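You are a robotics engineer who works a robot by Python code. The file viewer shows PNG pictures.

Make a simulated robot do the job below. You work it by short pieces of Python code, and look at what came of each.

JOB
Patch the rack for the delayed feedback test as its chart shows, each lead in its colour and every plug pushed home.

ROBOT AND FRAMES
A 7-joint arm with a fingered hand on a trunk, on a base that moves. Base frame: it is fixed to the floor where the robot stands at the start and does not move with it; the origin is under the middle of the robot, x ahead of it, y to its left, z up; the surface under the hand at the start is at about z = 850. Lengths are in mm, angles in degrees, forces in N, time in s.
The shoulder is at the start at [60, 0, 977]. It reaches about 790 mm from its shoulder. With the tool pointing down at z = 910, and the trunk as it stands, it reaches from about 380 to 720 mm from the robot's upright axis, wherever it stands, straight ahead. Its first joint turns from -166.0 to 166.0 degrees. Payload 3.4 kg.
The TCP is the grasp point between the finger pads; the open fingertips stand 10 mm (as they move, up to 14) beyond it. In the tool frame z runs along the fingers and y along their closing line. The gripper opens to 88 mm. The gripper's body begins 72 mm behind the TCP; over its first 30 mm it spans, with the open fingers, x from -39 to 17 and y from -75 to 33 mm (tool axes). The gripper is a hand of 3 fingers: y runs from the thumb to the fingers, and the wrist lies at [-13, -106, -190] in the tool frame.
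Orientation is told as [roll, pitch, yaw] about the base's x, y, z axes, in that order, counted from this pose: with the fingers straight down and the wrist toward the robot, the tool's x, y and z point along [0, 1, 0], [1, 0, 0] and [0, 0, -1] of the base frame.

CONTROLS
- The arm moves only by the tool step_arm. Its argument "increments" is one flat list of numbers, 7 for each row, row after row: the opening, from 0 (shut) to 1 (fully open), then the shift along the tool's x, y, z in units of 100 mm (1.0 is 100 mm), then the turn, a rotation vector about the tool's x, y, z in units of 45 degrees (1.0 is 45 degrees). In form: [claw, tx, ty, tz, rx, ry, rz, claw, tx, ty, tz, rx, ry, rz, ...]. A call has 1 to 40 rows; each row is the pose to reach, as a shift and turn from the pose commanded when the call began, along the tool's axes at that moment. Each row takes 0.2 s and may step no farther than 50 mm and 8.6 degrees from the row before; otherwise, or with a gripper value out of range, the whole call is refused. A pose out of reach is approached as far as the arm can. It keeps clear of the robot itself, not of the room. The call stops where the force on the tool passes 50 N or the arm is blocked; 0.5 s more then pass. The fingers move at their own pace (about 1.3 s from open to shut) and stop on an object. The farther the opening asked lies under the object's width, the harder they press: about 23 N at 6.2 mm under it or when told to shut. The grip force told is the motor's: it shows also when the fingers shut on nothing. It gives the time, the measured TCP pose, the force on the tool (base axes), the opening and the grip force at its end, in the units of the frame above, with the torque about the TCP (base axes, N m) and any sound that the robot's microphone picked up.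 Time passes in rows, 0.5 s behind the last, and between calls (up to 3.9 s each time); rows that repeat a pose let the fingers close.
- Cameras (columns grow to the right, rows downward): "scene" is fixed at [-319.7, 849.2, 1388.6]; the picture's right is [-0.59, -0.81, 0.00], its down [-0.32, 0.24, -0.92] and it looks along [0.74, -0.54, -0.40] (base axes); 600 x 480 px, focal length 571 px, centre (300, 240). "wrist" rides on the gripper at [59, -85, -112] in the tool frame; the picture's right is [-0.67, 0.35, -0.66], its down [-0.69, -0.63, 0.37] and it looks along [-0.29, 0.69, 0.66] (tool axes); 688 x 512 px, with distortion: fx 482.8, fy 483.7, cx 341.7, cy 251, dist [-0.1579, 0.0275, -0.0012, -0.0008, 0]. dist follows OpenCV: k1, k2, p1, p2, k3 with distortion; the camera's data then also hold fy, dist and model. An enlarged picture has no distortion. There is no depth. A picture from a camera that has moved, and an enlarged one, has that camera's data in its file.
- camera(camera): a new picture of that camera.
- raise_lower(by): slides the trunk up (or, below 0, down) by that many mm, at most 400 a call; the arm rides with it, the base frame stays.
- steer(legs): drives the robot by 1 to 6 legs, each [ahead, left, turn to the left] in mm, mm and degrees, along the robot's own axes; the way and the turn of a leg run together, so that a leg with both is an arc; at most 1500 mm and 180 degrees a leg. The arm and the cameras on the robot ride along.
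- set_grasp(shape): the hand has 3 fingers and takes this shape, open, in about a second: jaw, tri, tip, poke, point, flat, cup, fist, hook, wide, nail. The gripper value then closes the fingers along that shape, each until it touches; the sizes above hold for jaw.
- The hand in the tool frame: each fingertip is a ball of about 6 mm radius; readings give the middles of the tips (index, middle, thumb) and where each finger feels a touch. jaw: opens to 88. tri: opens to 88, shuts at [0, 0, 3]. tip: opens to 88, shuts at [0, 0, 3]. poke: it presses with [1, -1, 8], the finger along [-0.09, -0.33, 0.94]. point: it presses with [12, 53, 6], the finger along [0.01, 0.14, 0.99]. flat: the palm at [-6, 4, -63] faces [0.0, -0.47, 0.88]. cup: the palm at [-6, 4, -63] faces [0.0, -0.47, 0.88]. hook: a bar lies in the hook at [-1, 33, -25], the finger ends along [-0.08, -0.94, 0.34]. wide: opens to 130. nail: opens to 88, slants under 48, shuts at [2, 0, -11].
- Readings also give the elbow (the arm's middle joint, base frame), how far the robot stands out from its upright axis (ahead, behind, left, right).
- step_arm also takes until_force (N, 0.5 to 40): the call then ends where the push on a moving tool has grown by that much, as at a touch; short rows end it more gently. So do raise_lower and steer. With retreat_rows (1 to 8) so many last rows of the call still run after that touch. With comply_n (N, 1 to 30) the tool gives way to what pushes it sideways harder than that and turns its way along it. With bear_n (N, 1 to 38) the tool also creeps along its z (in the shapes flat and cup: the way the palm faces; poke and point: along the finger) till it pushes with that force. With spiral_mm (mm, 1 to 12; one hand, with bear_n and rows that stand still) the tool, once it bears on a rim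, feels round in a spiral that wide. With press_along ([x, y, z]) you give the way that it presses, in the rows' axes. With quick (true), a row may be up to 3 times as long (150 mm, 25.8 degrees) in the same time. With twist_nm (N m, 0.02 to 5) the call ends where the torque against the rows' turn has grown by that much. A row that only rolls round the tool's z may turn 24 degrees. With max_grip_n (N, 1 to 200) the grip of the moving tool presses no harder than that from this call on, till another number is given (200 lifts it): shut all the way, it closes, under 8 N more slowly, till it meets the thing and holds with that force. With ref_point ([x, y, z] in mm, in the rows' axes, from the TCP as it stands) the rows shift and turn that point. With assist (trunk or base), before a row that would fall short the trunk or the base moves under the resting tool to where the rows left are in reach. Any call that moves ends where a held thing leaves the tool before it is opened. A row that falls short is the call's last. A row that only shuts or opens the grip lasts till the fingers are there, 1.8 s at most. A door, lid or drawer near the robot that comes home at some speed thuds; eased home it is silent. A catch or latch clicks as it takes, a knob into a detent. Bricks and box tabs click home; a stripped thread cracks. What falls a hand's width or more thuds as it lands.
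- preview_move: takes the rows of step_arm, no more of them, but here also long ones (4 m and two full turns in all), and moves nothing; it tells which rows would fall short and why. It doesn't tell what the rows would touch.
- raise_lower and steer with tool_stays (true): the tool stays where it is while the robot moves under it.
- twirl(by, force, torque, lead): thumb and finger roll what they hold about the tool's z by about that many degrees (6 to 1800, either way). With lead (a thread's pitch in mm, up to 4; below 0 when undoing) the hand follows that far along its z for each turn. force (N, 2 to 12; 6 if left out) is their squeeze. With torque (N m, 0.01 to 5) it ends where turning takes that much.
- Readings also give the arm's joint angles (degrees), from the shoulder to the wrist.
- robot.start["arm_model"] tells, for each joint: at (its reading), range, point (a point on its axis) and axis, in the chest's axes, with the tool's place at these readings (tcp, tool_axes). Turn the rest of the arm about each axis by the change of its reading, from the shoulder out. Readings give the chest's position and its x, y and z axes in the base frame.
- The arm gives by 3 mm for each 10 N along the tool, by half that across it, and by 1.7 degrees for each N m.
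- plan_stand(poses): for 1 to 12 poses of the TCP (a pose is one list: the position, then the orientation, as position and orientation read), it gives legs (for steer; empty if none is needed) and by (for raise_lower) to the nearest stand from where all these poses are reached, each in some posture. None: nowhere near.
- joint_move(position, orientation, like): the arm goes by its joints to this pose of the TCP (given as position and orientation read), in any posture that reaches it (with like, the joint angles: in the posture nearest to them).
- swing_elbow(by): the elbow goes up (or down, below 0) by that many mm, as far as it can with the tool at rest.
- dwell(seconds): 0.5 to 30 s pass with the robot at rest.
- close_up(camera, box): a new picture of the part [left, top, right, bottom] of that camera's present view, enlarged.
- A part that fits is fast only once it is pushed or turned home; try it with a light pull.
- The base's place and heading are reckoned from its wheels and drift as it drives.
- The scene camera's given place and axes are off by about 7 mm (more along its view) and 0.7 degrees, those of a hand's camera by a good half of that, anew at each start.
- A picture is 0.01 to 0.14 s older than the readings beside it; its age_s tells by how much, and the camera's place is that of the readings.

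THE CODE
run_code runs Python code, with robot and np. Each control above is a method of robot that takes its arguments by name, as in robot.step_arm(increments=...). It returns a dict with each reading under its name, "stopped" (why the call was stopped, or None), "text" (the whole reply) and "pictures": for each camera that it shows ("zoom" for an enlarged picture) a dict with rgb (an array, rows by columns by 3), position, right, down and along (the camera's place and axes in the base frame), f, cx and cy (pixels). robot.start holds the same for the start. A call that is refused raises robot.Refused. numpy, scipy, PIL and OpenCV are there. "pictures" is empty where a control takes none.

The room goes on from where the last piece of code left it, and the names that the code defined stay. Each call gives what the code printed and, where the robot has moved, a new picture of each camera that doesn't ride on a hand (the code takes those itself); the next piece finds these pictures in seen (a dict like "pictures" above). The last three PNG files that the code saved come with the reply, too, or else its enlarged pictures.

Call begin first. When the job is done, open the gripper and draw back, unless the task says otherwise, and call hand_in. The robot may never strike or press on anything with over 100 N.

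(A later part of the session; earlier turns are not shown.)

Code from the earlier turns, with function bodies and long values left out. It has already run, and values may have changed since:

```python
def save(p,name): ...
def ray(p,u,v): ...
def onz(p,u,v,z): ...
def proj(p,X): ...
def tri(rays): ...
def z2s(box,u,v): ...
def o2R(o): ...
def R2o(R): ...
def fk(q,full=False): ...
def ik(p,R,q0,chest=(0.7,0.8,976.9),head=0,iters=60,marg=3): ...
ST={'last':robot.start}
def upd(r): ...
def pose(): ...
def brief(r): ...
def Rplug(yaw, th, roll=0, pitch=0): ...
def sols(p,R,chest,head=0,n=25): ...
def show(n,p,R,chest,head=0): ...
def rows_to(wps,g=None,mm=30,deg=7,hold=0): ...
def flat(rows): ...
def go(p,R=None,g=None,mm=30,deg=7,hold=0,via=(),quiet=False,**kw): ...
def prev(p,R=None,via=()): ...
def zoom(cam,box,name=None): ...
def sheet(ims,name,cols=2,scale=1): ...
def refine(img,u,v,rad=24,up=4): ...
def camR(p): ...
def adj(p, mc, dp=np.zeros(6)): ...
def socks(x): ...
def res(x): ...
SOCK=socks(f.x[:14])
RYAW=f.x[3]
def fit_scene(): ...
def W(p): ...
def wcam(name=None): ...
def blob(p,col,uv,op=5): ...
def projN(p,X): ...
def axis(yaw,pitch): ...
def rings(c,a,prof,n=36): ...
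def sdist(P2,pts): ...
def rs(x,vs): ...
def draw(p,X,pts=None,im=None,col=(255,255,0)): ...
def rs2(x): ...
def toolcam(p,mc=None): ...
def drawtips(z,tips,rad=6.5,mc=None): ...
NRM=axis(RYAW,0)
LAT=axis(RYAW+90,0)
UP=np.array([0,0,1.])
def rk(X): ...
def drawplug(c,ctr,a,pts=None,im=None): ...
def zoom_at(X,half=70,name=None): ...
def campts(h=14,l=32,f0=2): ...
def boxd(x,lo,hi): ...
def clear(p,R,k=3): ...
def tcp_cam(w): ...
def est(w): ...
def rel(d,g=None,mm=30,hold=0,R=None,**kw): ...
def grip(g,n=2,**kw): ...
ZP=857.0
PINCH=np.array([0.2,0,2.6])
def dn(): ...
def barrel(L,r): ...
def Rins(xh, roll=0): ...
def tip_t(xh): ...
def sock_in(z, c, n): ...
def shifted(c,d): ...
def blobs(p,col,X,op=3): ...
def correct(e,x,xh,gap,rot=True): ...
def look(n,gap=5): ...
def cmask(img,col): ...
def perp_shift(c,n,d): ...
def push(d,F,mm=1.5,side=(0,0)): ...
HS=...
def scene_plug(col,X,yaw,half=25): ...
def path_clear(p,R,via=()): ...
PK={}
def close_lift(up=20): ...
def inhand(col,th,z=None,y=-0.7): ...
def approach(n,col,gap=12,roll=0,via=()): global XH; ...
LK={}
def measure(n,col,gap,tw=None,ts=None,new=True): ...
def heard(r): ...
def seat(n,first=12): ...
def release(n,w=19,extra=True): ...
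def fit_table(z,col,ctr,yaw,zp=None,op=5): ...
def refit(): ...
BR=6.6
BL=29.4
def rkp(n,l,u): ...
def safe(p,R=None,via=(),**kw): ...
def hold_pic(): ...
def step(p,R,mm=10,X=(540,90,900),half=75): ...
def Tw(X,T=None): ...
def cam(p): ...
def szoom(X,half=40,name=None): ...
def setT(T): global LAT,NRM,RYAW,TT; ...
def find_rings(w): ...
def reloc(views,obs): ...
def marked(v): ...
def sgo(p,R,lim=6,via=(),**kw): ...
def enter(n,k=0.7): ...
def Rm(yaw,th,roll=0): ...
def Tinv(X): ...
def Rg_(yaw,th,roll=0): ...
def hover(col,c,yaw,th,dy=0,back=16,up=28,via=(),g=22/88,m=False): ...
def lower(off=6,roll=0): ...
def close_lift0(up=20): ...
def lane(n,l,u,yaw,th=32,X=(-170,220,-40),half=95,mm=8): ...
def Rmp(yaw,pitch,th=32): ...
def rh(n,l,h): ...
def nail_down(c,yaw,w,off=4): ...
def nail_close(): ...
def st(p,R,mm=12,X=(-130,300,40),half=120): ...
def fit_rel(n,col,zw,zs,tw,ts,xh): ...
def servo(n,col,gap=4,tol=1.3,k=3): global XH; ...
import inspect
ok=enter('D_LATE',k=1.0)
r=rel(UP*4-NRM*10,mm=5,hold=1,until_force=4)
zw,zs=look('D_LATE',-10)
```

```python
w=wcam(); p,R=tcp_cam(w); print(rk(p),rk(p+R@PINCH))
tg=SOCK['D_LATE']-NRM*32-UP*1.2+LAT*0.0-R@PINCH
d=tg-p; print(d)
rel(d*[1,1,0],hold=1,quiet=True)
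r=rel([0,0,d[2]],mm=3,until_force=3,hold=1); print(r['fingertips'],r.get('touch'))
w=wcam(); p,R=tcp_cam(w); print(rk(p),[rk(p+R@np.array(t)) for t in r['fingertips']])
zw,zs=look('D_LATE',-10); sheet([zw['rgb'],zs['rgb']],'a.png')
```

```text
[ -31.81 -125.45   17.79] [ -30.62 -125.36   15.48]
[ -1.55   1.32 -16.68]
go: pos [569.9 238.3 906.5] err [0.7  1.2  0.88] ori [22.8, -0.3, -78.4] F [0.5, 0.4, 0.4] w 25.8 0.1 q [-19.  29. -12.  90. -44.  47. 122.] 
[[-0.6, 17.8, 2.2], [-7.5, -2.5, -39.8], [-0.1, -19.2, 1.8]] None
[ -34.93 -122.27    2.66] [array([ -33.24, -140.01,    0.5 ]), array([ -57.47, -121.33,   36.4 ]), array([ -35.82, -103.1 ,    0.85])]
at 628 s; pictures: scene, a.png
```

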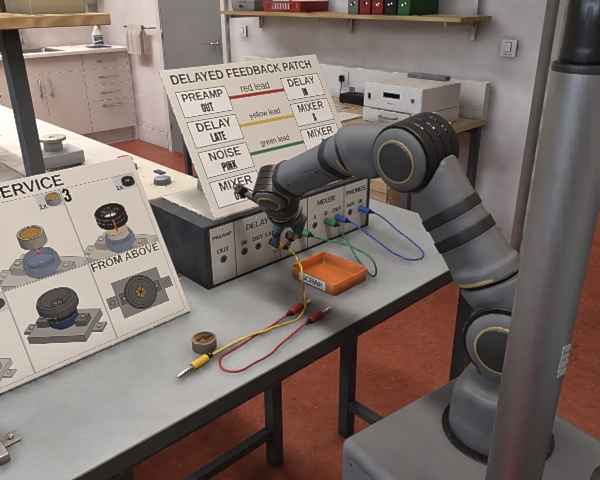

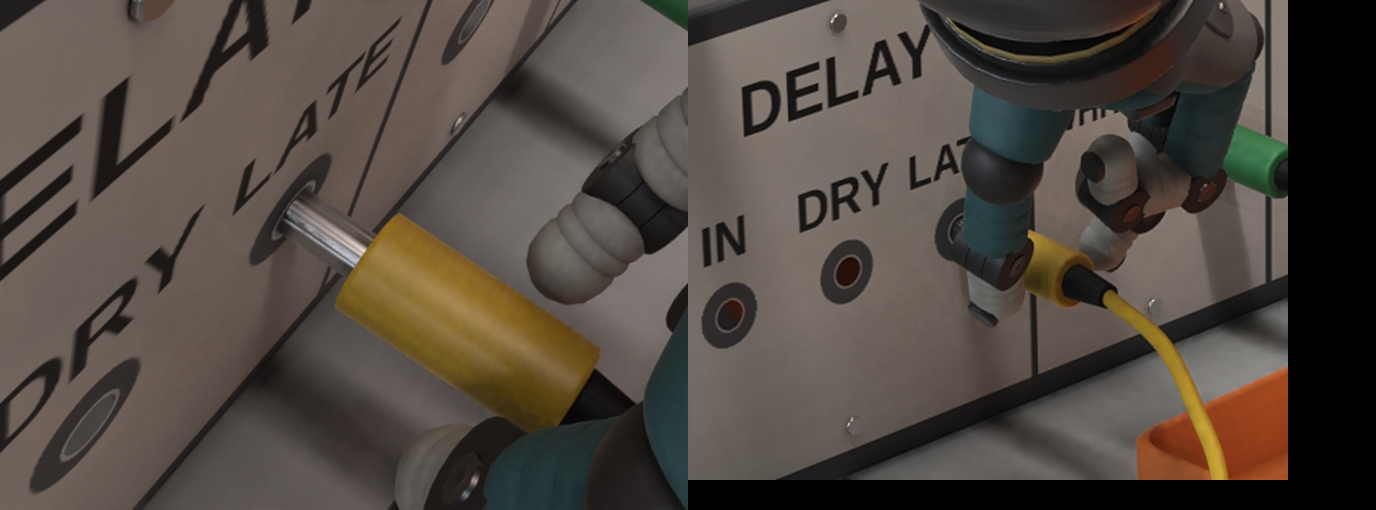

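```python
rel(NRM*2.0-LAT*2.0-UP*2.0,mm=2,hold=1)
w=wcam(); p,R=tcp_cam(w); print(rk(p),[rk(p+R@np.array(t)) for t in r['fingertips']])
r=grip(0,n=5,max_grip_n=6)
w=wcam(); p,R=tcp_cam(w); print(rk(p),[rk(p+R@np.array(t)) for t in r['fingertips']])
zw,zs=look('D_LATE',-10); sheet([zw['rgb'],zs['rgb']],'a.png')
```

```text
go: pos [572.3 236.8 904.8] err [0.17 0.24 0.3 ] ori [22.9, -0.2, -78.4] F [0.3, 0.5, 0.1] w 25.8 0.0 q [-19.  29. -12.  90. -44.  47. 122.] 
[ -33.94 -124.71   -0.74] [array([ -32.26, -142.44,   -2.95]), array([ -56.44, -123.85,   33.02]), array([ -34.82, -105.53,   -2.5 ])]
grip w 10.7 f 6.0 tips [[1.4, 9.0, 3.3], [-6.8, -3.0, -47.0], [0.5, -13.7, 1.9]] touch [[0.6, 4.1, 3.0], None, [0.2, -9.2, 1.9]] F [-0.07, 0.08, -0.03] 
[ -33.96 -124.62   -1.03] [array([ -30.7, -133.4,   -3.5]), array([ -58.64, -123.38,   39.63]), array([ -33.82, -110.87,   -2.63])]
at 631 s; pictures: scene, a.png
```

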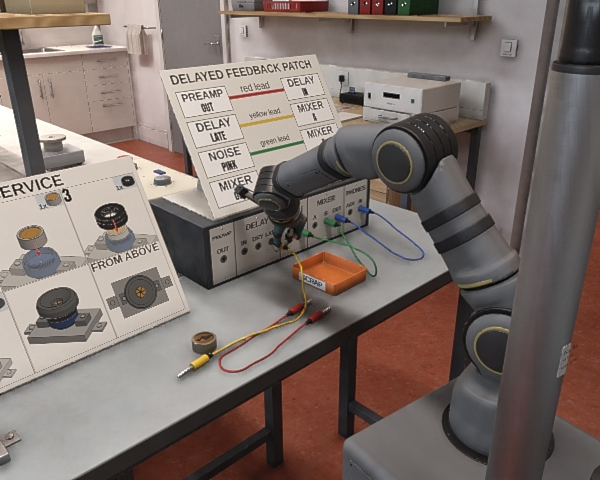

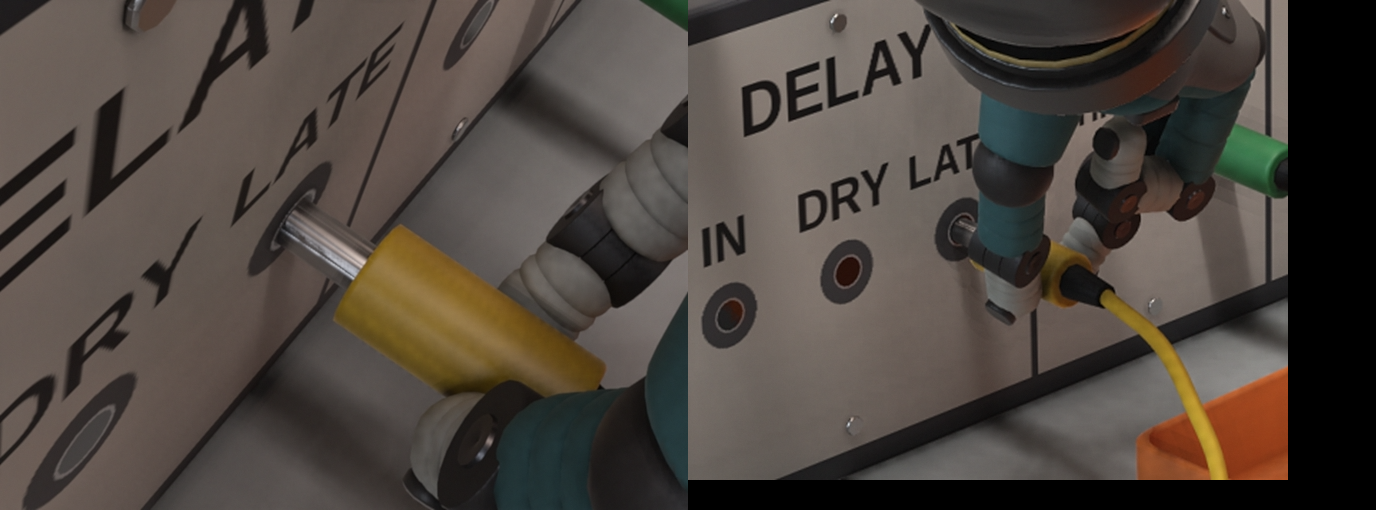

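```python
r=grip(0,n=4,max_grip_n=12); r=grip(0,n=4,max_grip_n=200)
r=push(8,6,mm=1.0); print(r['fingertips'],r.get('touch'))
zw,zs=look('D_LATE',-10); sheet([zw['rgb'],zs['rgb']],'a.png')
```

```text
grip w 8.2 f 12.0 tips [[1.3, 6.6, 3.1], [-7.8, -2.4, -49.4], [0.0, -12.7, 2.3]] touch [[0.7, 3.6, 2.8], None, [-0.4, -8.9, 1.6]] F [-0.73, -0.3, -0.05] 
grip w 6.7 f 22.8 tips [[1.3, 6.6, 3.1], [-7.8, -2.4, -49.4], [0.3, -12.1, 2.1]] touch [[1.9, 5.0, 1.9], None, [-0.3, -8.3, 1.0]] F [-0.2, -0.22, 0.07] 
go: pos [573.7 236.7 904.8] err [-5.44 -1.78  0.  ] ori [22.7, -0.3, -78.7] F [-4.0, 1.0, -0.1] w 6.6 22.9 q [-19.  30. -12.  89. -43.  47. 122.] stopped in row 5: the force on the tool changed by as much as was asked; the commanded pose now lies on the row's line, as far along as the tool got
moved [ 2.38 -1.1   0.  ] F(n,l,u) [-3.85  1.48 -0.1 ] tcp rk [ -31.61 -124.94   -0.64] grip 6.6 22.9 None
[[1.3, 6.6, 3.1], [-7.8, -2.4, -49.4], [-1.0, -11.6, 2.7]] [[0.6, 5.7, 1.4], None, [-0.2, -8.3, 1.9]]
at 635 s; pictures: scene, a.png
```

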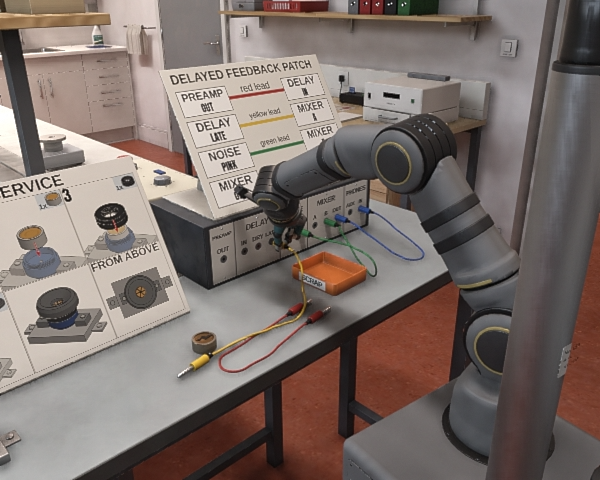

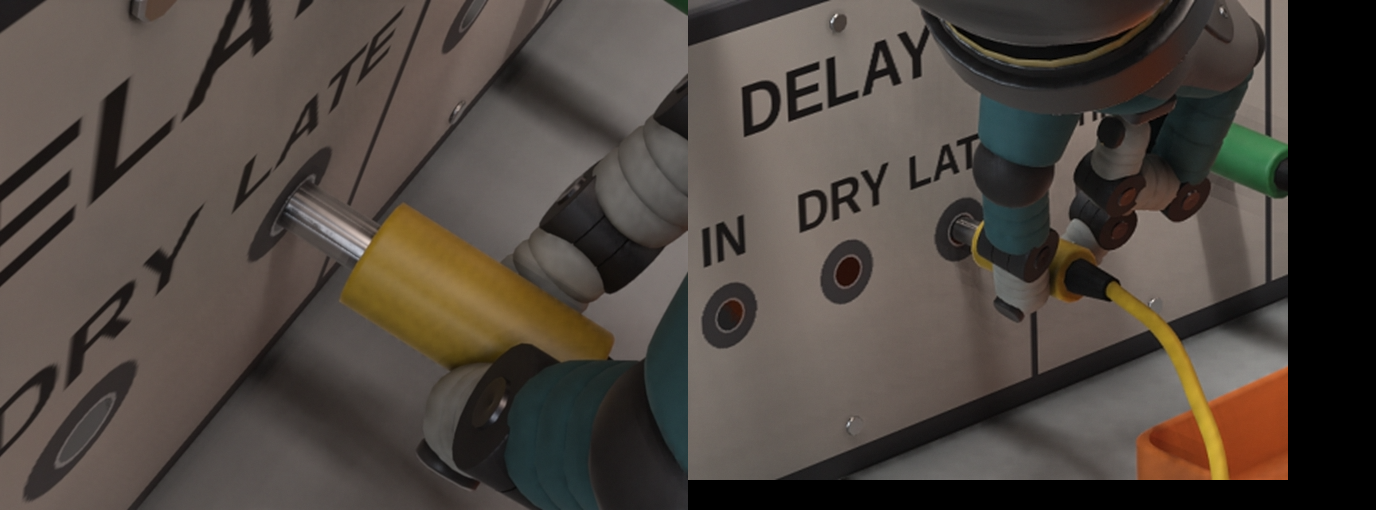

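```python
H=[]
for d,F in ((10,9),(6,6),(4,5),(3,4)):
    r=push(d,F,mm=0.8); H+=heard(r); print('   ',r['fingertips'],r.get('touch'))
    Fn=-np.array(r['force'])@NRM
    if H or Fn>19 or rk(pose()[0])[2]>4 or clear(*pose())[0][0]<3: break
print(H)
zw,zs=look('D_LATE',-15); sheet([zw['rgb'],zs['rgb']],'a.png')
```

```text
go: pos [573.3 236.4 903.2] err [-10.33  -1.52  -1.6 ] ori [22.4, -0.3, -79.0] F [-5.8, 0.1, -0.4] w 6.2 23.2 q [-19.  30. -12.  88. -43.  48. 121.] stopped in row 11: the force on the tool changed by as much as was asked; the commanded pose now lies on the row's line, as far along as the tool got
moved [-0.43 -0.25 -1.6 ] F(n,l,u) [-5.74  0.81 -0.4 ] tcp rk [ -32.04 -125.18   -2.24] grip 6.2 23.2 None
    [[1.3, 6.6, 3.1], [-7.8, -2.4, -49.4], [-1.0, -11.6, 2.7]] [[1.3, 5.6, 2.4], None, [-1.1, -8.5, 1.2]]
go: pos [573.2 236.4 903.1] err [-6.06 -0.73 -0.1 ] ori [22.8, 0.0, -78.6] F [-5.8, -0.3, -0.5] w 6.2 22.9 q [-19.  30. -12.  89. -43.  47. 121.] stopped in row 6: the force on the tool changed by as much as was asked; the commanded pose now lies on the row's line, as far along as the tool got
moved [-0.1   0.01 -0.1 ] F(n,l,u) [-5.79  0.41 -0.5 ] tcp rk [ -32.14 -125.17   -2.34] grip 6.2 22.9 None
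    [[1.3, 6.6, 3.1], [-7.8, -2.4, -49.4], [0.0, -11.4, 1.6]] [[1.0, 4.8, 2.1], None, [-0.8, -9.3, 1.1]]
go: pos [573.2 236.4 903.1] err [-3.97 -0.49  0.  ] ori [22.5, -0.1, -78.7] F [-4.9, 0.1, -0.4] w 6.2 23.6 q [-19.  30. -12.  88. -43.  48. 121.] stopped in row 5: the force on the tool changed by as much as was asked; the commanded pose now lies on the row's line, as far along as the tool got
moved [0. 0. 0.] F(n,l,u) [-4.85  0.7  -0.4 ] tcp rk [ -32.14 -125.17   -2.34] grip 6.2 23.6 None
    [[1.3, 6.6, 3.1], [-7.8, -2.4, -49.4], [0.0, -11.4, 1.6]] [[1.0, 4.3, 1.4], None, [0.5, -8.4, 1.5]]
go: pos [573.1 236.4 903.1] err [-3.08 -0.37  0.  ] ori [22.8, -0.4, -78.4] F [-3.8, 0.2, 0.6] w 6.2 23.2 q [-19.  30. -13.  89. -43.  47. 121.] stopped in row 4: the force on the tool changed by as much as was asked; the commanded pose now lies on the row's line, as far along as the tool got
moved [-0.1   0.01  0.  ] F(n,l,u) [-3.75  0.66  0.6 ] tcp rk [ -32.24 -125.16   -2.34] grip 6.2 23.2 None
    [[1.3, 6.6, 3.1], [-7.8, -2.4, -49.4], [0.0, -11.4, 1.6]] [[0.5, 4.9, 1.8], None, [0.4, -9.2, 1.3]]
[]
at 642 s; pictures: scene, a.png
```

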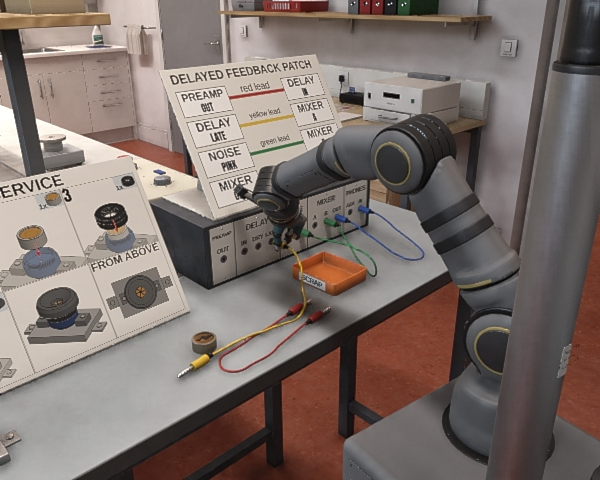

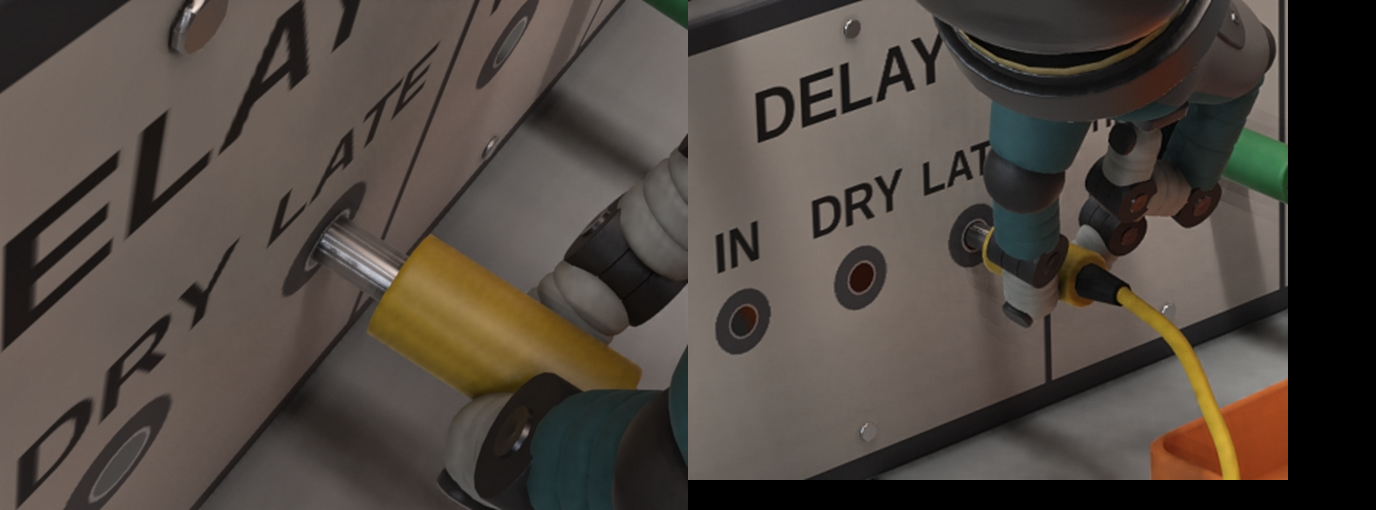

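```python
r=push(13,14,mm=0.8); print('   ',r['fingertips'],r.get('touch'), r['torque'] if 'torque' in r else r.keys())
print(r['text'])
zw,zs=look('D_LATE',-15); sheet([zw['rgb'],zs['rgb']],'a.png')
```

```text
moved [11.15  0.54  0.6 ] F(n,l,u) [-13.07   2.71  -0.7 ] tcp rk [ -21.09 -124.62   -1.74] grip 6.1 22.6 None
    [[1.3, 6.6, 3.1], [-7.8, -2.4, -49.4], [-1.2, -11.5, 2.4]] [[1.0, 3.8, 2.8], None, [-1.3, -8.6, 1.0]] [-0.01, 0.0, 0.01]
time: 645.9
position: [584.1, 238.3, 903.7]
orientation: [22.5, -0.5, -78.4]
force: [-13.3, 1.1, -0.7]
torque: [-0.01, 0.0, 0.01]
gripper_width: 6.1
finger_force: 22.6
shape: tip
fingertips: [[1.3, 6.6, 3.1], [-7.8, -2.4, -49.4], [-1.2, -11.5, 2.4]]
touch: [[1.0, 3.8, 2.8], -, [-1.3, -8.6, 1.0]]
joint angles: [-18.4, 32.2, -12.1, 85.3, -42.1, 48.1, 119.7]
elbow: [190.5, 298.0, 1182.4]
joints allow a turn about the tool's z of: [60.0, -40.0]
trunk travel left (down, up): [-454.0, 136.0]
robot x, y, heading: [-32.5, 254.1, -0.3]
stands out: [627.0, 257.0, 280.0, 278.0]
chest position: [-33.2, 254.1, 980.9]
chest axes: [[1.0, -0.0063, 0.0014], [0.0063, 1.0, -0.0008], [-0.0014, 0.0008, 1.0]]
at 646 s; pictures: scene, a.png
```

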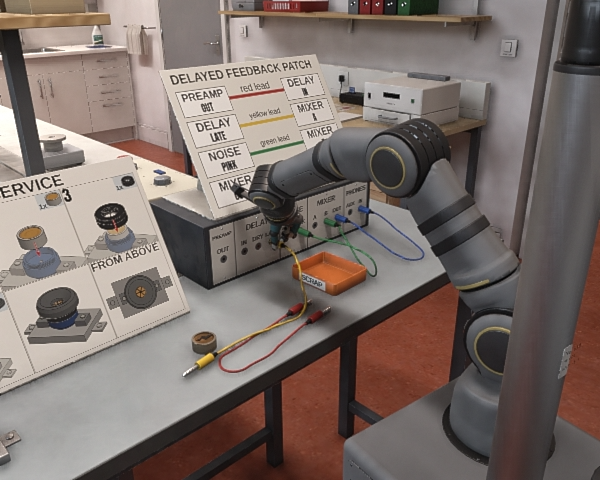

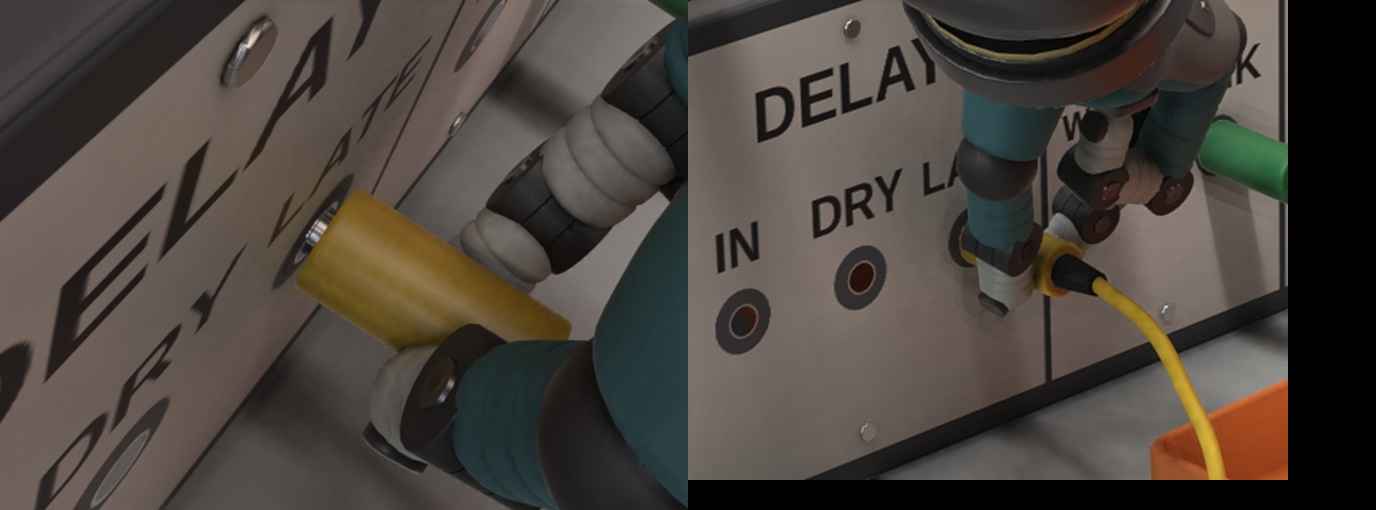

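```python
H=[]
for d,F in ((4,7),(3,5),(2,4)):
    r=push(d,F,mm=0.6); H+=heard(r); print('   ',r['fingertips'],r.get('touch'),clear(*pose())[0])
    Fn=-np.array(r['force'])@NRM
    if H or Fn>20 or rk(pose()[0])[2]>4 or clear(*pose())[0][0]<3: break
print(H)
zw,zs=look('D_LATE',-15); sheet([zw['rgb'],zs['rgb']],'a.png')
```

```text
moved [ 1.94 -1.45  0.2 ] F(n,l,u) [-17.51   2.66  -0.3 ] tcp rk [ -19.15 -126.06   -1.54] grip 6.3 22.6 None
    [[1.3, 6.6, 3.1], [-7.8, -2.4, -49.4], [-1.2, -11.5, 2.4]] [[1.3, 3.8, 1.4], None, [-1.1, -8.9, 0.9]] (8.3, 'idx2')
['heard: snap']
at 648 s; pictures: scene, a.png
```

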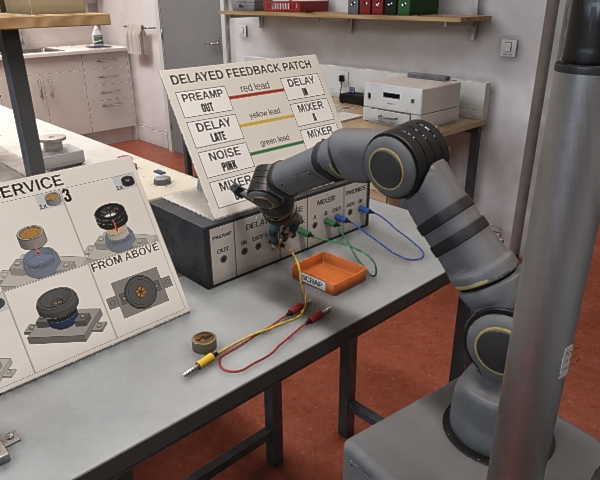

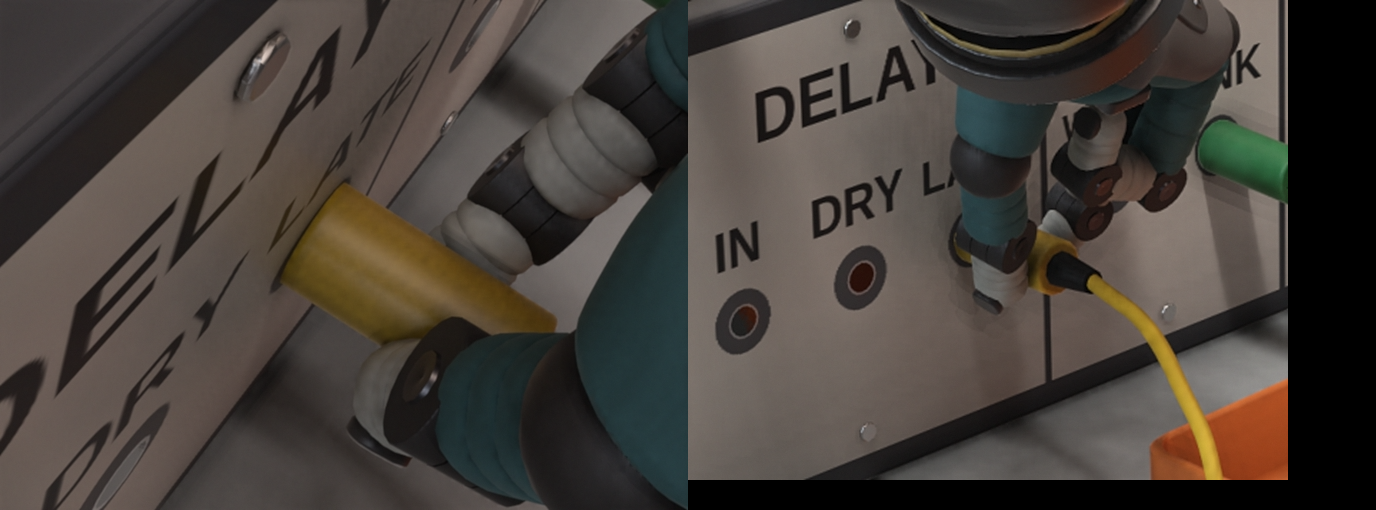

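```python
ims=release('D_LATE',w=22)
S=robot.camera(camera='scene')['pictures']['scene']
z=zoom('scene',[150,280,350,400])
sheet(ims+[z['rgb']],'a.png')
```

```text
force before opening [-10.1, 1.4, 0.5]
grip w 21.7 f 0.1 tips [[-0.3, 17.4, 4.3], [-6.8, -3.0, -39.9], [-0.2, -18.8, 2.3]] touch None F [-0.87, -0.14, 0.29] 
go: pos [557.5 234.6 946.5] err [-0.19  1.25 -0.3 ] ori [23.1, -0.2, -78.3] F [1.3, 0.2, 0.3] w 21.7 0.1 q [-19.  23. -12.  91. -42.  51. 117.]
at 655 s; pictures: scene, a.png
```

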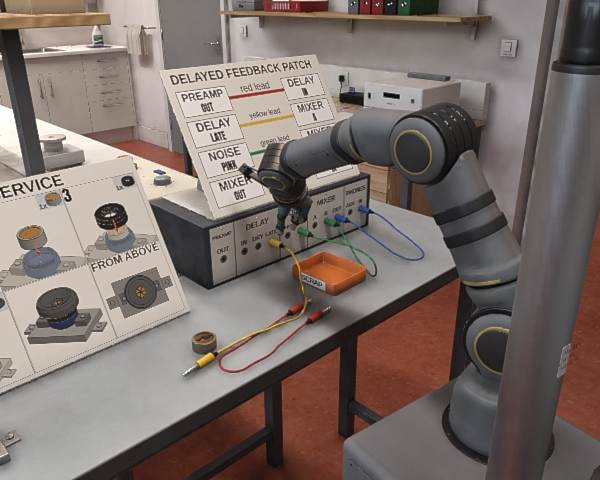

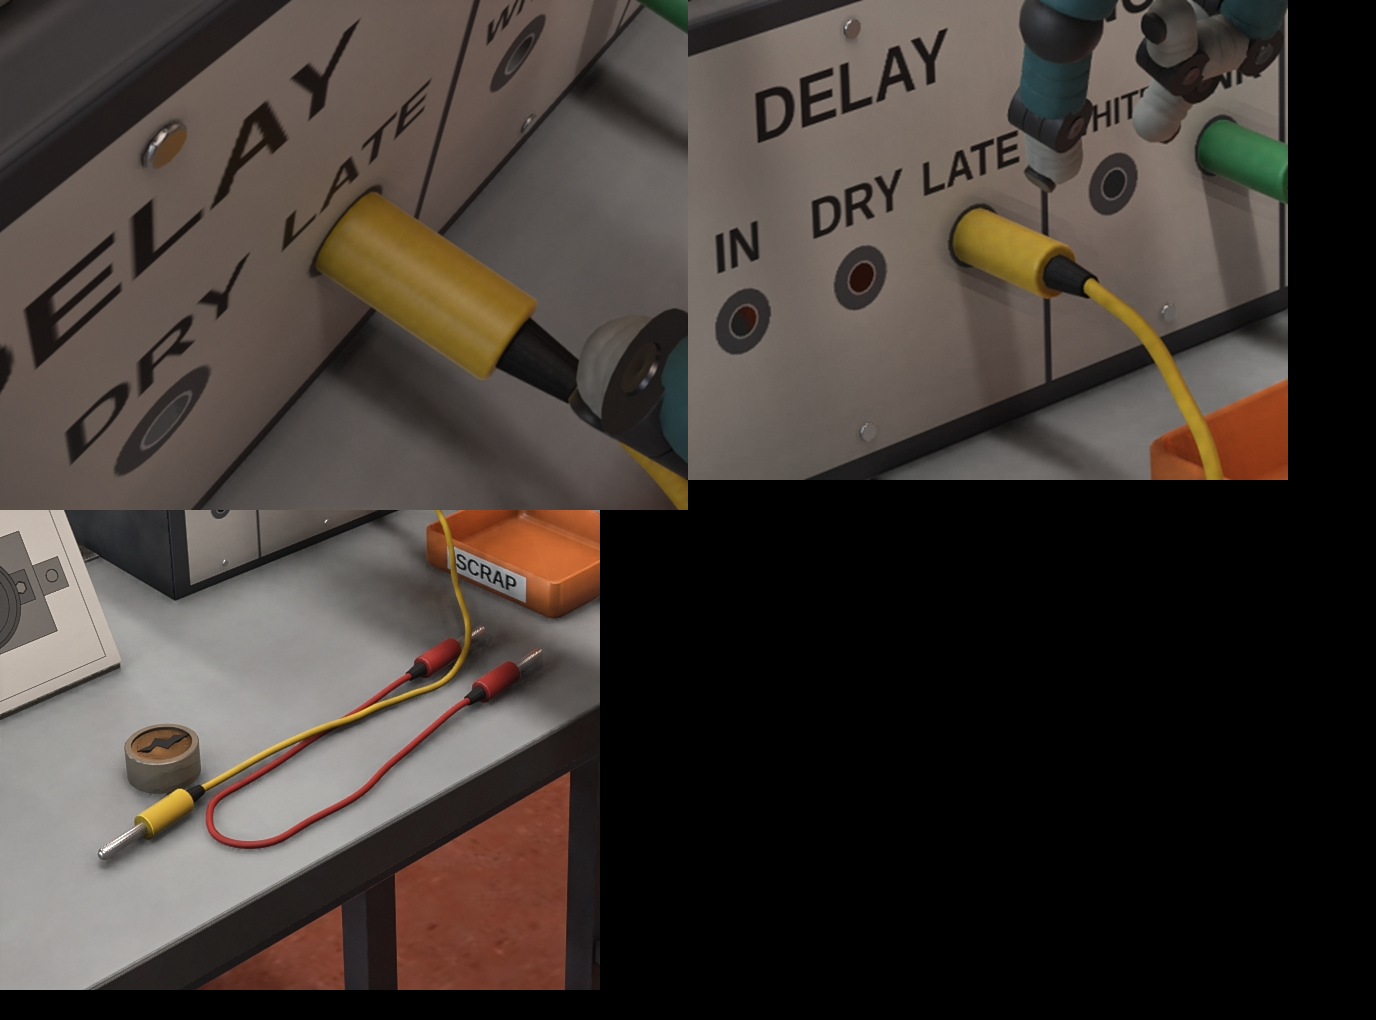

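```python
X=onz(cam(S),205,362,ZP); print(rk(X))
c,yaw,im=scene_plug('yellow',X,110,half=28); print(rk(c),yaw)
cy2,yy2=c,yaw
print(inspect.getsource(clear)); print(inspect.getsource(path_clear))
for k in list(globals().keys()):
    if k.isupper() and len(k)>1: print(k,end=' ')
sheet([im],'a.png')
```

```text
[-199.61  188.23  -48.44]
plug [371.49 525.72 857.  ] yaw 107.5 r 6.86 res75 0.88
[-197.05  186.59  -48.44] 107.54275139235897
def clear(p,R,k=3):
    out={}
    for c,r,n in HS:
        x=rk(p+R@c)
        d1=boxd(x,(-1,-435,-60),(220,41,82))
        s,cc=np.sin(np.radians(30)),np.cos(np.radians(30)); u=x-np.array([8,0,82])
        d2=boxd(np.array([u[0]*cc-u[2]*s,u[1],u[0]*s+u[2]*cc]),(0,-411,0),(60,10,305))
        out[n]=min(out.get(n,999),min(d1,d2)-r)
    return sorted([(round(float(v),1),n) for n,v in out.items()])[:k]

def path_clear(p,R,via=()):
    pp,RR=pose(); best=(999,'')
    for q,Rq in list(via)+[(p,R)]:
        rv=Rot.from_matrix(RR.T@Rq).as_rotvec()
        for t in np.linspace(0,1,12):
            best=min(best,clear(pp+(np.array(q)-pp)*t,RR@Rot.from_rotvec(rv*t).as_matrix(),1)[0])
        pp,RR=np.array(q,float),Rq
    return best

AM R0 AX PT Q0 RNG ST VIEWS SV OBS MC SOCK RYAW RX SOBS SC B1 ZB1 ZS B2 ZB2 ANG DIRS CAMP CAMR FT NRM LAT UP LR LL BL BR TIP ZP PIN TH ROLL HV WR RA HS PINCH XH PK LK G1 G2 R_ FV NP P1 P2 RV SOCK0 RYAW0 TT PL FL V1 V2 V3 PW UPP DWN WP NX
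at 655 s; pictures: a.png
```

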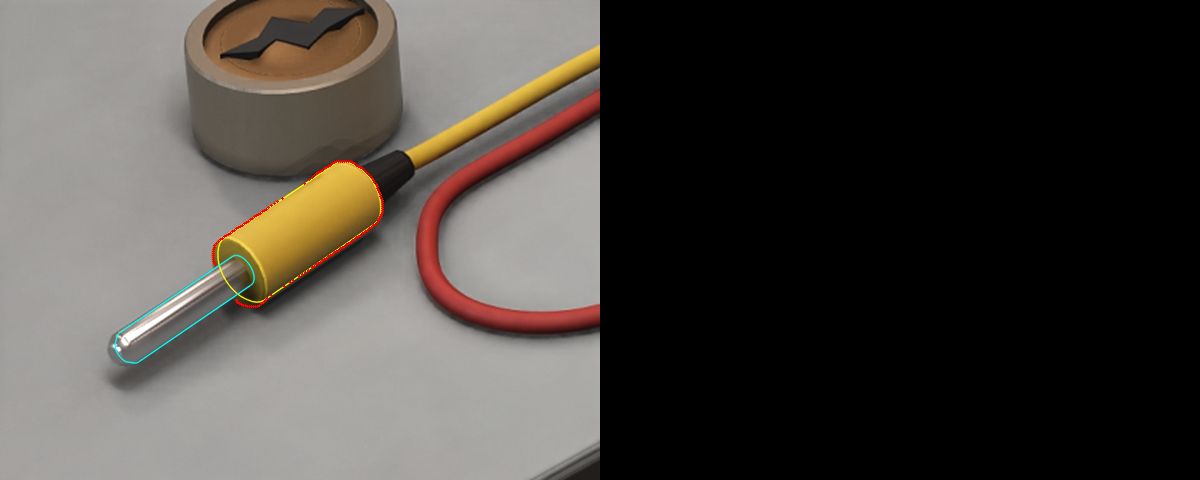

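```python
for h in HS: print(h)
z=szoom(rh(-161,160,10),28); cz=cam(z)
from PIL import Image
# overlay of ring model
im=z['rgb'].copy()
import cv2
for hh in (0,20):
    P=np.array([rh(-161+17*np.cos(t),160+17*np.sin(t),hh) for t in np.linspace(0,6.3,60)])
    for u,v in projN(cz,P): cv2.circle(im,(int(u),int(v)),1,(0,255,0),-1)
sheet([im],'a.png')
```

```text
(array([  69.12,  -83.65, -109.53]), 0, 'cam')
(array([  77.44, -103.7 , -128.76]), 0, 'cam')
(array([  53.96,  -97.51, -101.64]), 0, 'cam')
(array([  62.27, -117.55, -120.87]), 0, 'cam')
(array([  54.48,  -75.86, -123.98]), 0, 'cam')
(array([  62.8 ,  -95.91, -143.21]), 0, 'cam')
(array([  39.32,  -89.71, -116.09]), 0, 'cam')
(array([  47.63, -109.76, -135.33]), 0, 'cam')
(array([ -13., -106., -190.]), 50, 'wrist')
(array([ -13.,  -82., -158.]), 39, 'base')
(array([ -13.,  -64., -134.]), 39, 'base')
(array([ -13.,  -52., -118.]), 39, 'base')
(array([-10., -45., -88.]), 28, 'palm')
(array([-10., -10., -88.]), 28, 'palm')
(array([-10.,  12., -88.]), 28, 'palm')
(array([ 0.5, 17. ,  3. ]), 6.5, 'idx')
(array([ 2., 26., -8.]), 9, 'idx2')
(array([  7.,  40., -35.]), 10, 'idx3')
(array([  0., -18.,   2.]), 8.5, 'th1')
(array([  0., -27., -12.]), 10, 'th2')
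(array([  0., -34., -55.]), 14, 'th3')
at 655 s; pictures: a.png
```

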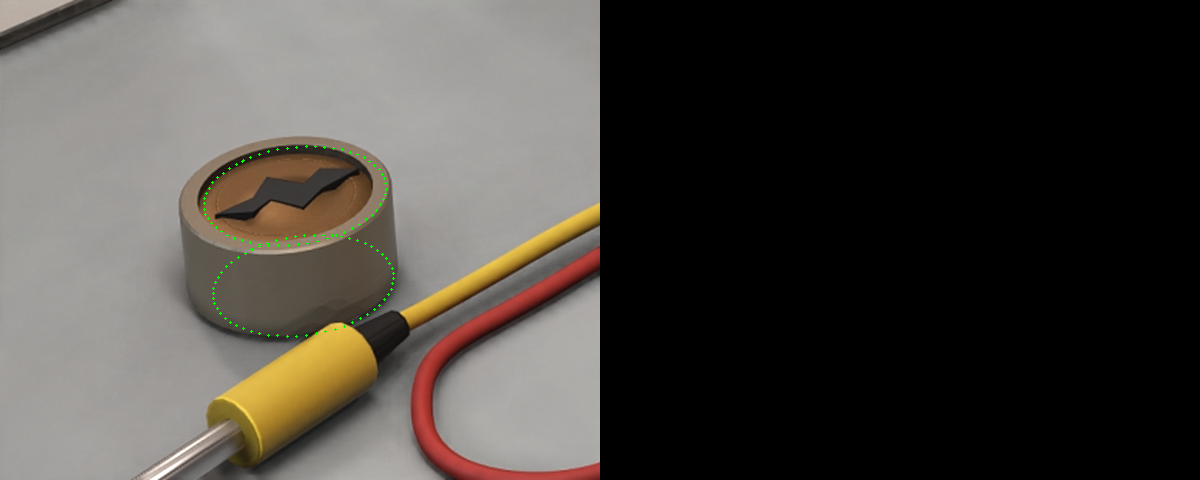

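```python
RING=np.array([-159.,162.]); RR_=20.; RH=19.5
HS2=[h for h in HS if h[2] in('idx','idx2','idx3','th1','th2','th3')]+[(np.array([-10.,42,-28]),10,'mid1'),(np.array([-9.,20,-25]),9,'mid2'),(np.array([4.,33,-22]),9,'idx25')]
def ringclear(p,R):
    o=[]
    for c_,r_,n_ in HS2:
        x=rk(p+R@c_); hgt=(p+R@c_)[2]-850
        dr=max(np.linalg.norm(x[:2]-RING)-RR_,0); dh=max(hgt-RH,0)
        o.append((round(float(np.hypot(dr,dh)-r_),1),n_))
    return sorted(o)[:2]
q0=ST['last']['joint angles']; ch=ST['last']['chest position']
for off in (6,2,-2,-6):
  for th in (0,10,20,28):
    for dy in (0,10):
        R=Rplug(yy2+dy,th); p=cy2-axis(yy2,0)*off-R@PINCH
        q,ok=ik(p,R,q0,chest=ch,head=-0.3,iters=200)
        print(off,th,dy,ringclear(p,R),ok,np.round(q))
```

```text
6 0 0 [(-1.2, 'idx2'), (3.5, 'idx')] True [-37.  10.   6. 122. -50.  21.  67.]
6 0 10 [(3.3, 'idx2'), (6.2, 'idx')] True [-29.  10.  11. 123. -37.  14.  45.]
6 10 0 [(-3.0, 'idx2'), (3.6, 'idx')] True [-23.   9.  15. 125. -35.  10.  55.]
6 10 10 [(1.5, 'idx2'), (4.1, 'mid2')] True [ 17.  15.  54. 124. -36.  11.  41.]
6 20 0 [(-4.8, 'idx2'), (1.3, 'mid2')] True [ -30.    8.    1.  128. -114.   -8.  137.]
6 20 10 [(-0.4, 'idx2'), (1.3, 'mid2')] True [ -29.   10.   -1.  125. -110.  -17.  123.]
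6 28 0 [(-6.2, 'idx2'), (-1.4, 'mid2')] True [-29.   9.  -2. 129. -84. -16. 109.]
6 28 10 [(-1.8, 'idx2'), (-1.4, 'mid2')] True [-28.  13.  -4. 125. -96. -26. 112.]
2 0 0 [(2.7, 'idx2'), (6.6, 'mid2')] True [-37.  10.   6. 121. -50.  21.  68.]
2 0 10 [(7.2, 'idx2'), (7.3, 'mid2')] True [-30.  10.  11. 122. -38.  15.  46.]
2 10 0 [(0.9, 'idx2'), (4.1, 'mid2')] True [-24.   9.  14. 125. -36.  11.  56.]
2 10 10 [(4.2, 'mid2'), (5.4, 'idx2')] True [ 14.  14.  51. 124. -35.  11.  40.]
2 20 0 [(-0.9, 'idx2'), (1.3, 'mid2')] True [ -31.    9.    1.  127. -115.   -7.  139.]
2 20 10 [(1.3, 'mid2'), (2.8, 'mid1')] True [ -29.   11.   -1.  125. -110.  -17.  124.]
2 28 0 [(-2.3, 'idx2'), (-1.4, 'mid2')] True [-29.  10.  -1. 129. -84. -16. 109.]
2 28 10 [(-1.4, 'mid2'), (-0.3, 'mid1')] True [-28.  13.  -4. 125. -96. -25. 112.]
-2 0 0 [(6.6, 'idx2'), (7.7, 'mid2')] True [-38.  11.   6. 121. -50.  21.  69.]
-2 0 10 [(9.1, 'mid2'), (11.1, 'idx2')] True [-30.  10.  11. 122. -39.  15.  47.]
-2 10 0 [(4.5, 'mid2'), (4.8, 'idx2')] True [-25.   9.  13. 124. -37.  11.  58.]
-2 10 10 [(5.1, 'mid2'), (7.6, 'mid1')] True [ 11.  14.  48. 124. -34.  11.  40.]
-2 20 0 [(1.3, 'mid2'), (2.8, 'mid1')] True [ -32.    9.    1.  127. -117.   -7.  141.]
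-2 20 10 [(1.4, 'mid2'), (3.3, 'mid1')] True [ -29.   11.   -0.  125. -110.  -16.  125.]
-2 28 0 [(-1.4, 'mid2'), (-0.3, 'mid1')] True [-29.  10.  -1. 129. -83. -15. 109.]
-2 28 10 [(-1.4, 'mid2'), (-0.2, 'mid1')] True [-28.  13.  -4. 125. -96. -25. 112.]
-6 0 0 [(9.5, 'mid2'), (10.0, 'mid1')] True [-38.  11.   6. 121. -51.  22.  70.]
-6 0 10 [(11.3, 'mid2'), (14.1, 'mid1')] True [-31.  10.  11. 122. -40.  15.  49.]
-6 10 0 [(5.7, 'mid2'), (6.3, 'mid1')] True [-27.   9.  13. 124. -39.  11.  60.]
-6 10 10 [(6.9, 'mid2'), (9.5, 'mid1')] True [  8.  14.  46. 123. -33.  10.  40.]
-6 20 0 [(1.7, 'mid2'), (2.8, 'mid1')] True [ -33.    9.    1.  127. -119.   -6.  143.]
-6 20 10 [(2.4, 'mid2'), (4.8, 'mid1')] True [ -30.   11.    0.  124. -111.  -16.  125.]
-6 28 0 [(-1.4, 'mid2'), (-0.3, 'mid1')] True [-30.  10.  -0. 129. -83. -14. 109.]
-6 28 10 [(-1.2, 'mid2'), (0.8, 'mid1')] True [-29.  13.  -3. 125. -96. -24. 112.]
at 655 s; pictures: none, as the robot has not moved
```

```python
for th in (0,5,10,15,20,25,30):
    out=[]
    for n_ in (-40,-32,-28,-21):
        R=Rplug(RYAW,th,-7); p=SOCK['M_A']+NRM*n_-R@PINCH
        out.append(clear(p,R,1)[0])
    q,ok=ik(p,R,q0,chest=ch,head=-0.3,iters=200)
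    print(th,out,ok,np.round(q))
# hand model overlay in scene zoom
w=wcam(); p,R=tcp_cam(w)
z=szoom(p+R@np.array([0,10,-20]),35); cz=cam(z); im=z['rgb'].copy()
for c_,r_,n_ in HS2:
    X=p+R@c_; u,v=proj(cz,X); u2,v2=proj(cz,X+np.array(z['right'])*r_)
    cv2.circle(im,(int(u),int(v)),int(abs(u2-u)),(0,255,0),1); cv2.putText(im,n_,(int(u),int(v)),0,0.5,(255,255,0),1)
sheet([im,w['rgb']],'a.png')
```

```text
0 [(-8.6, 'cam'), (-15.5, 'cam'), (-19.0, 'cam'), (-25.0, 'cam')] True [ -4.  55. -13.  46. -34.  74.  88.]
5 [(2.9, 'cam'), (-4.0, 'cam'), (-7.5, 'cam'), (-13.6, 'cam')] True [ -6.  49. -14.  56. -35.  66.  94.]
10 [(14.3, 'cam'), (7.4, 'cam'), (3.9, 'cam'), (-2.2, 'cam')] True [ -7.  44. -15.  65. -37.  59.  99.]
15 [(24.3, 'cam'), (18.6, 'cam'), (15.2, 'cam'), (9.1, 'cam')] True [ -8.  41. -16.  72. -40.  52. 105.]
20 [(30.9, 'th1'), (22.9, 'th1'), (18.9, 'th1'), (11.9, 'th1')] True [ -9.  38. -17.  78. -43.  46. 112.]
25 [(30.9, 'th1'), (22.9, 'th1'), (18.9, 'th1'), (11.9, 'th1')] True [-11.  35. -19.  84. -47.  40. 119.]
30 [(31.0, 'th1'), (23.0, 'th1'), (19.0, 'th1'), (12.0, 'th1')] True [-13.  34. -22.  89. -52.  34. 128.]
at 655 s; pictures: a.png
```

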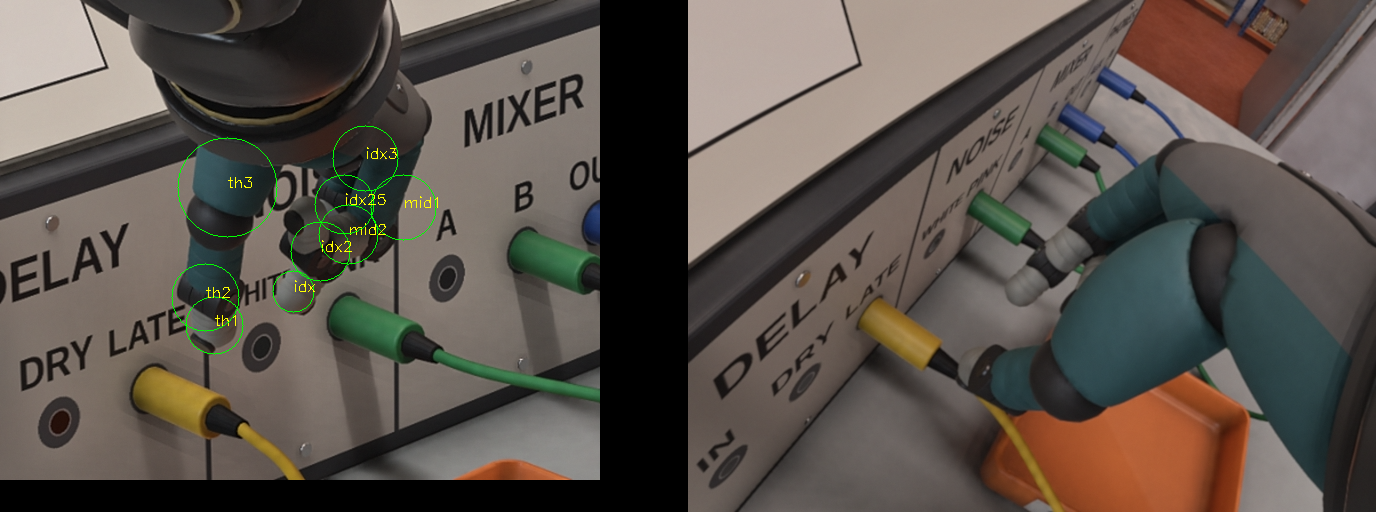

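```python
HS2=[h for h in HS if h[2] in('idx','idx2','idx3','th1','th2','th3')]+[(np.array([-9.,28,-19]),7,'mid1'),(np.array([-9.,8,-22]),7,'mid2'),(np.array([4.,33,-22]),8,'idx25')]
sgo(rh(-130,-60,120),Rplug(35,15),g=21/88)
im=hover('yellow',cy2,yy2,0,dy=8,back=8,up=38,via=[(rh(-185,100,100),Rplug(85,3))],g=21/88)
print(rk(PK['c']),PK['yaw'])
sheet([im,PK['w']['rgb']],'a.png')
```

```text
go: pos [468.2 289.  971. ] err [ 0.08 -0.15  0.96] ori [14.9, -0.1, -55.0] F [-0.4, -0.1, 0.3] w 20.5 0.0 q [-22.   2.  -7. 111. -41.  48.  98.] 
go: pos [372.6 517.7 894.4] err [-1.3  -0.39 -0.6 ] ori [0.2, 0.1, 25.2] F [-0.9, 0.4, 0.3] w 20.5 0.1 q [-34.   5.   5. 120. -25.  20.  34.] 
plug [370.79 522.81 857.  ] yaw 106.9 r 6.90 res75 0.83
[-198.1   183.79  -48.44] 106.92317296132505
at 659 s; pictures: scene, a.png
```

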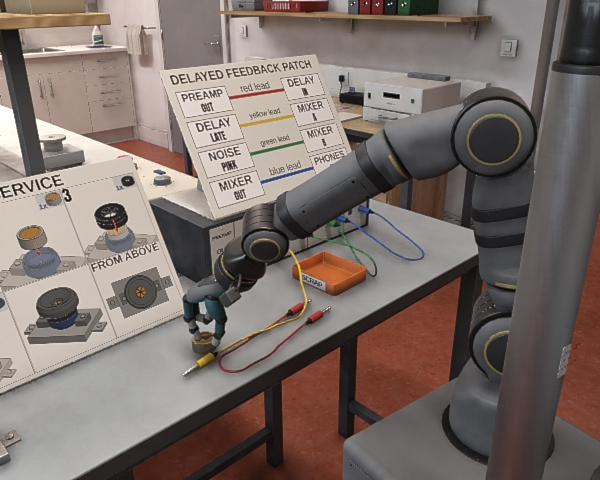

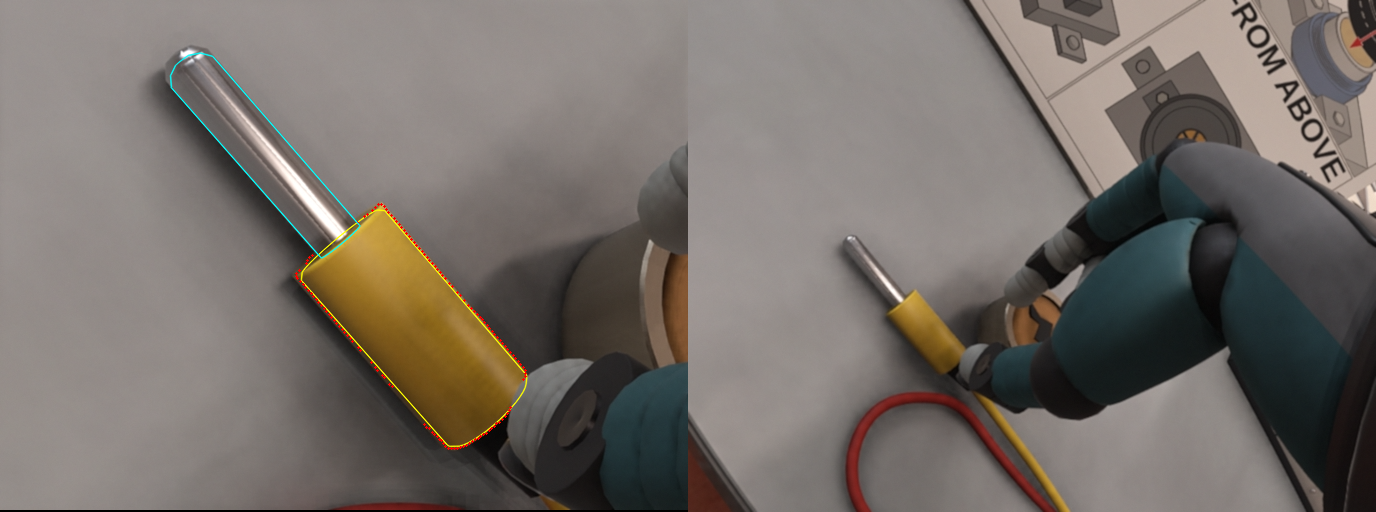

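```python
cw=cam(PK['w'])
for uv in [(232,397),(200,400),(265,400),(290,420),(165,450)]: print(rk(onz(cw,*uv,852)))
RING=np.array([-160.,159.5])
R=Rplug(PK['yaw']+8,0); p=PK['c']+axis(PK['yaw'],0)*3-R@PINCH; print(ringclear(p,R))
ims=lower(off=-3); sheet(ims,'a.png')
```

```text
[-212.21  166.06  -53.44]
[-223.09  172.43  -53.44]
[-201.46  157.06  -53.44]
[-197.16  144.48  -53.44]
[-242.82  166.71  -53.44]
[(5.5, 'mid1'), (10.7, 'idx2')]
go: pos [373.2 530.1 859.7] err [3.3 1.7 4.3] ori [-0.2, -0.2, 25.3] F [-0.5, 0.0, 1.2] w 23.7 0.1 q [-40.  10.   2. 121. -39.  16.  51.] stopped in row 12: the force on the tool changed by as much as was asked; the commanded pose now lies on the row's line, as far along as the tool got
tips [[0.2, 15.9, 2.6], [-8.4, -3.1, -40.4], [-0.9, -17.7, 1.7]] touch [None, None, [2.7, -20.4, 10.1]]
tip heights [857.2, 900.2, 858.0] [849.6]
at 664 s; pictures: scene, a.png
```

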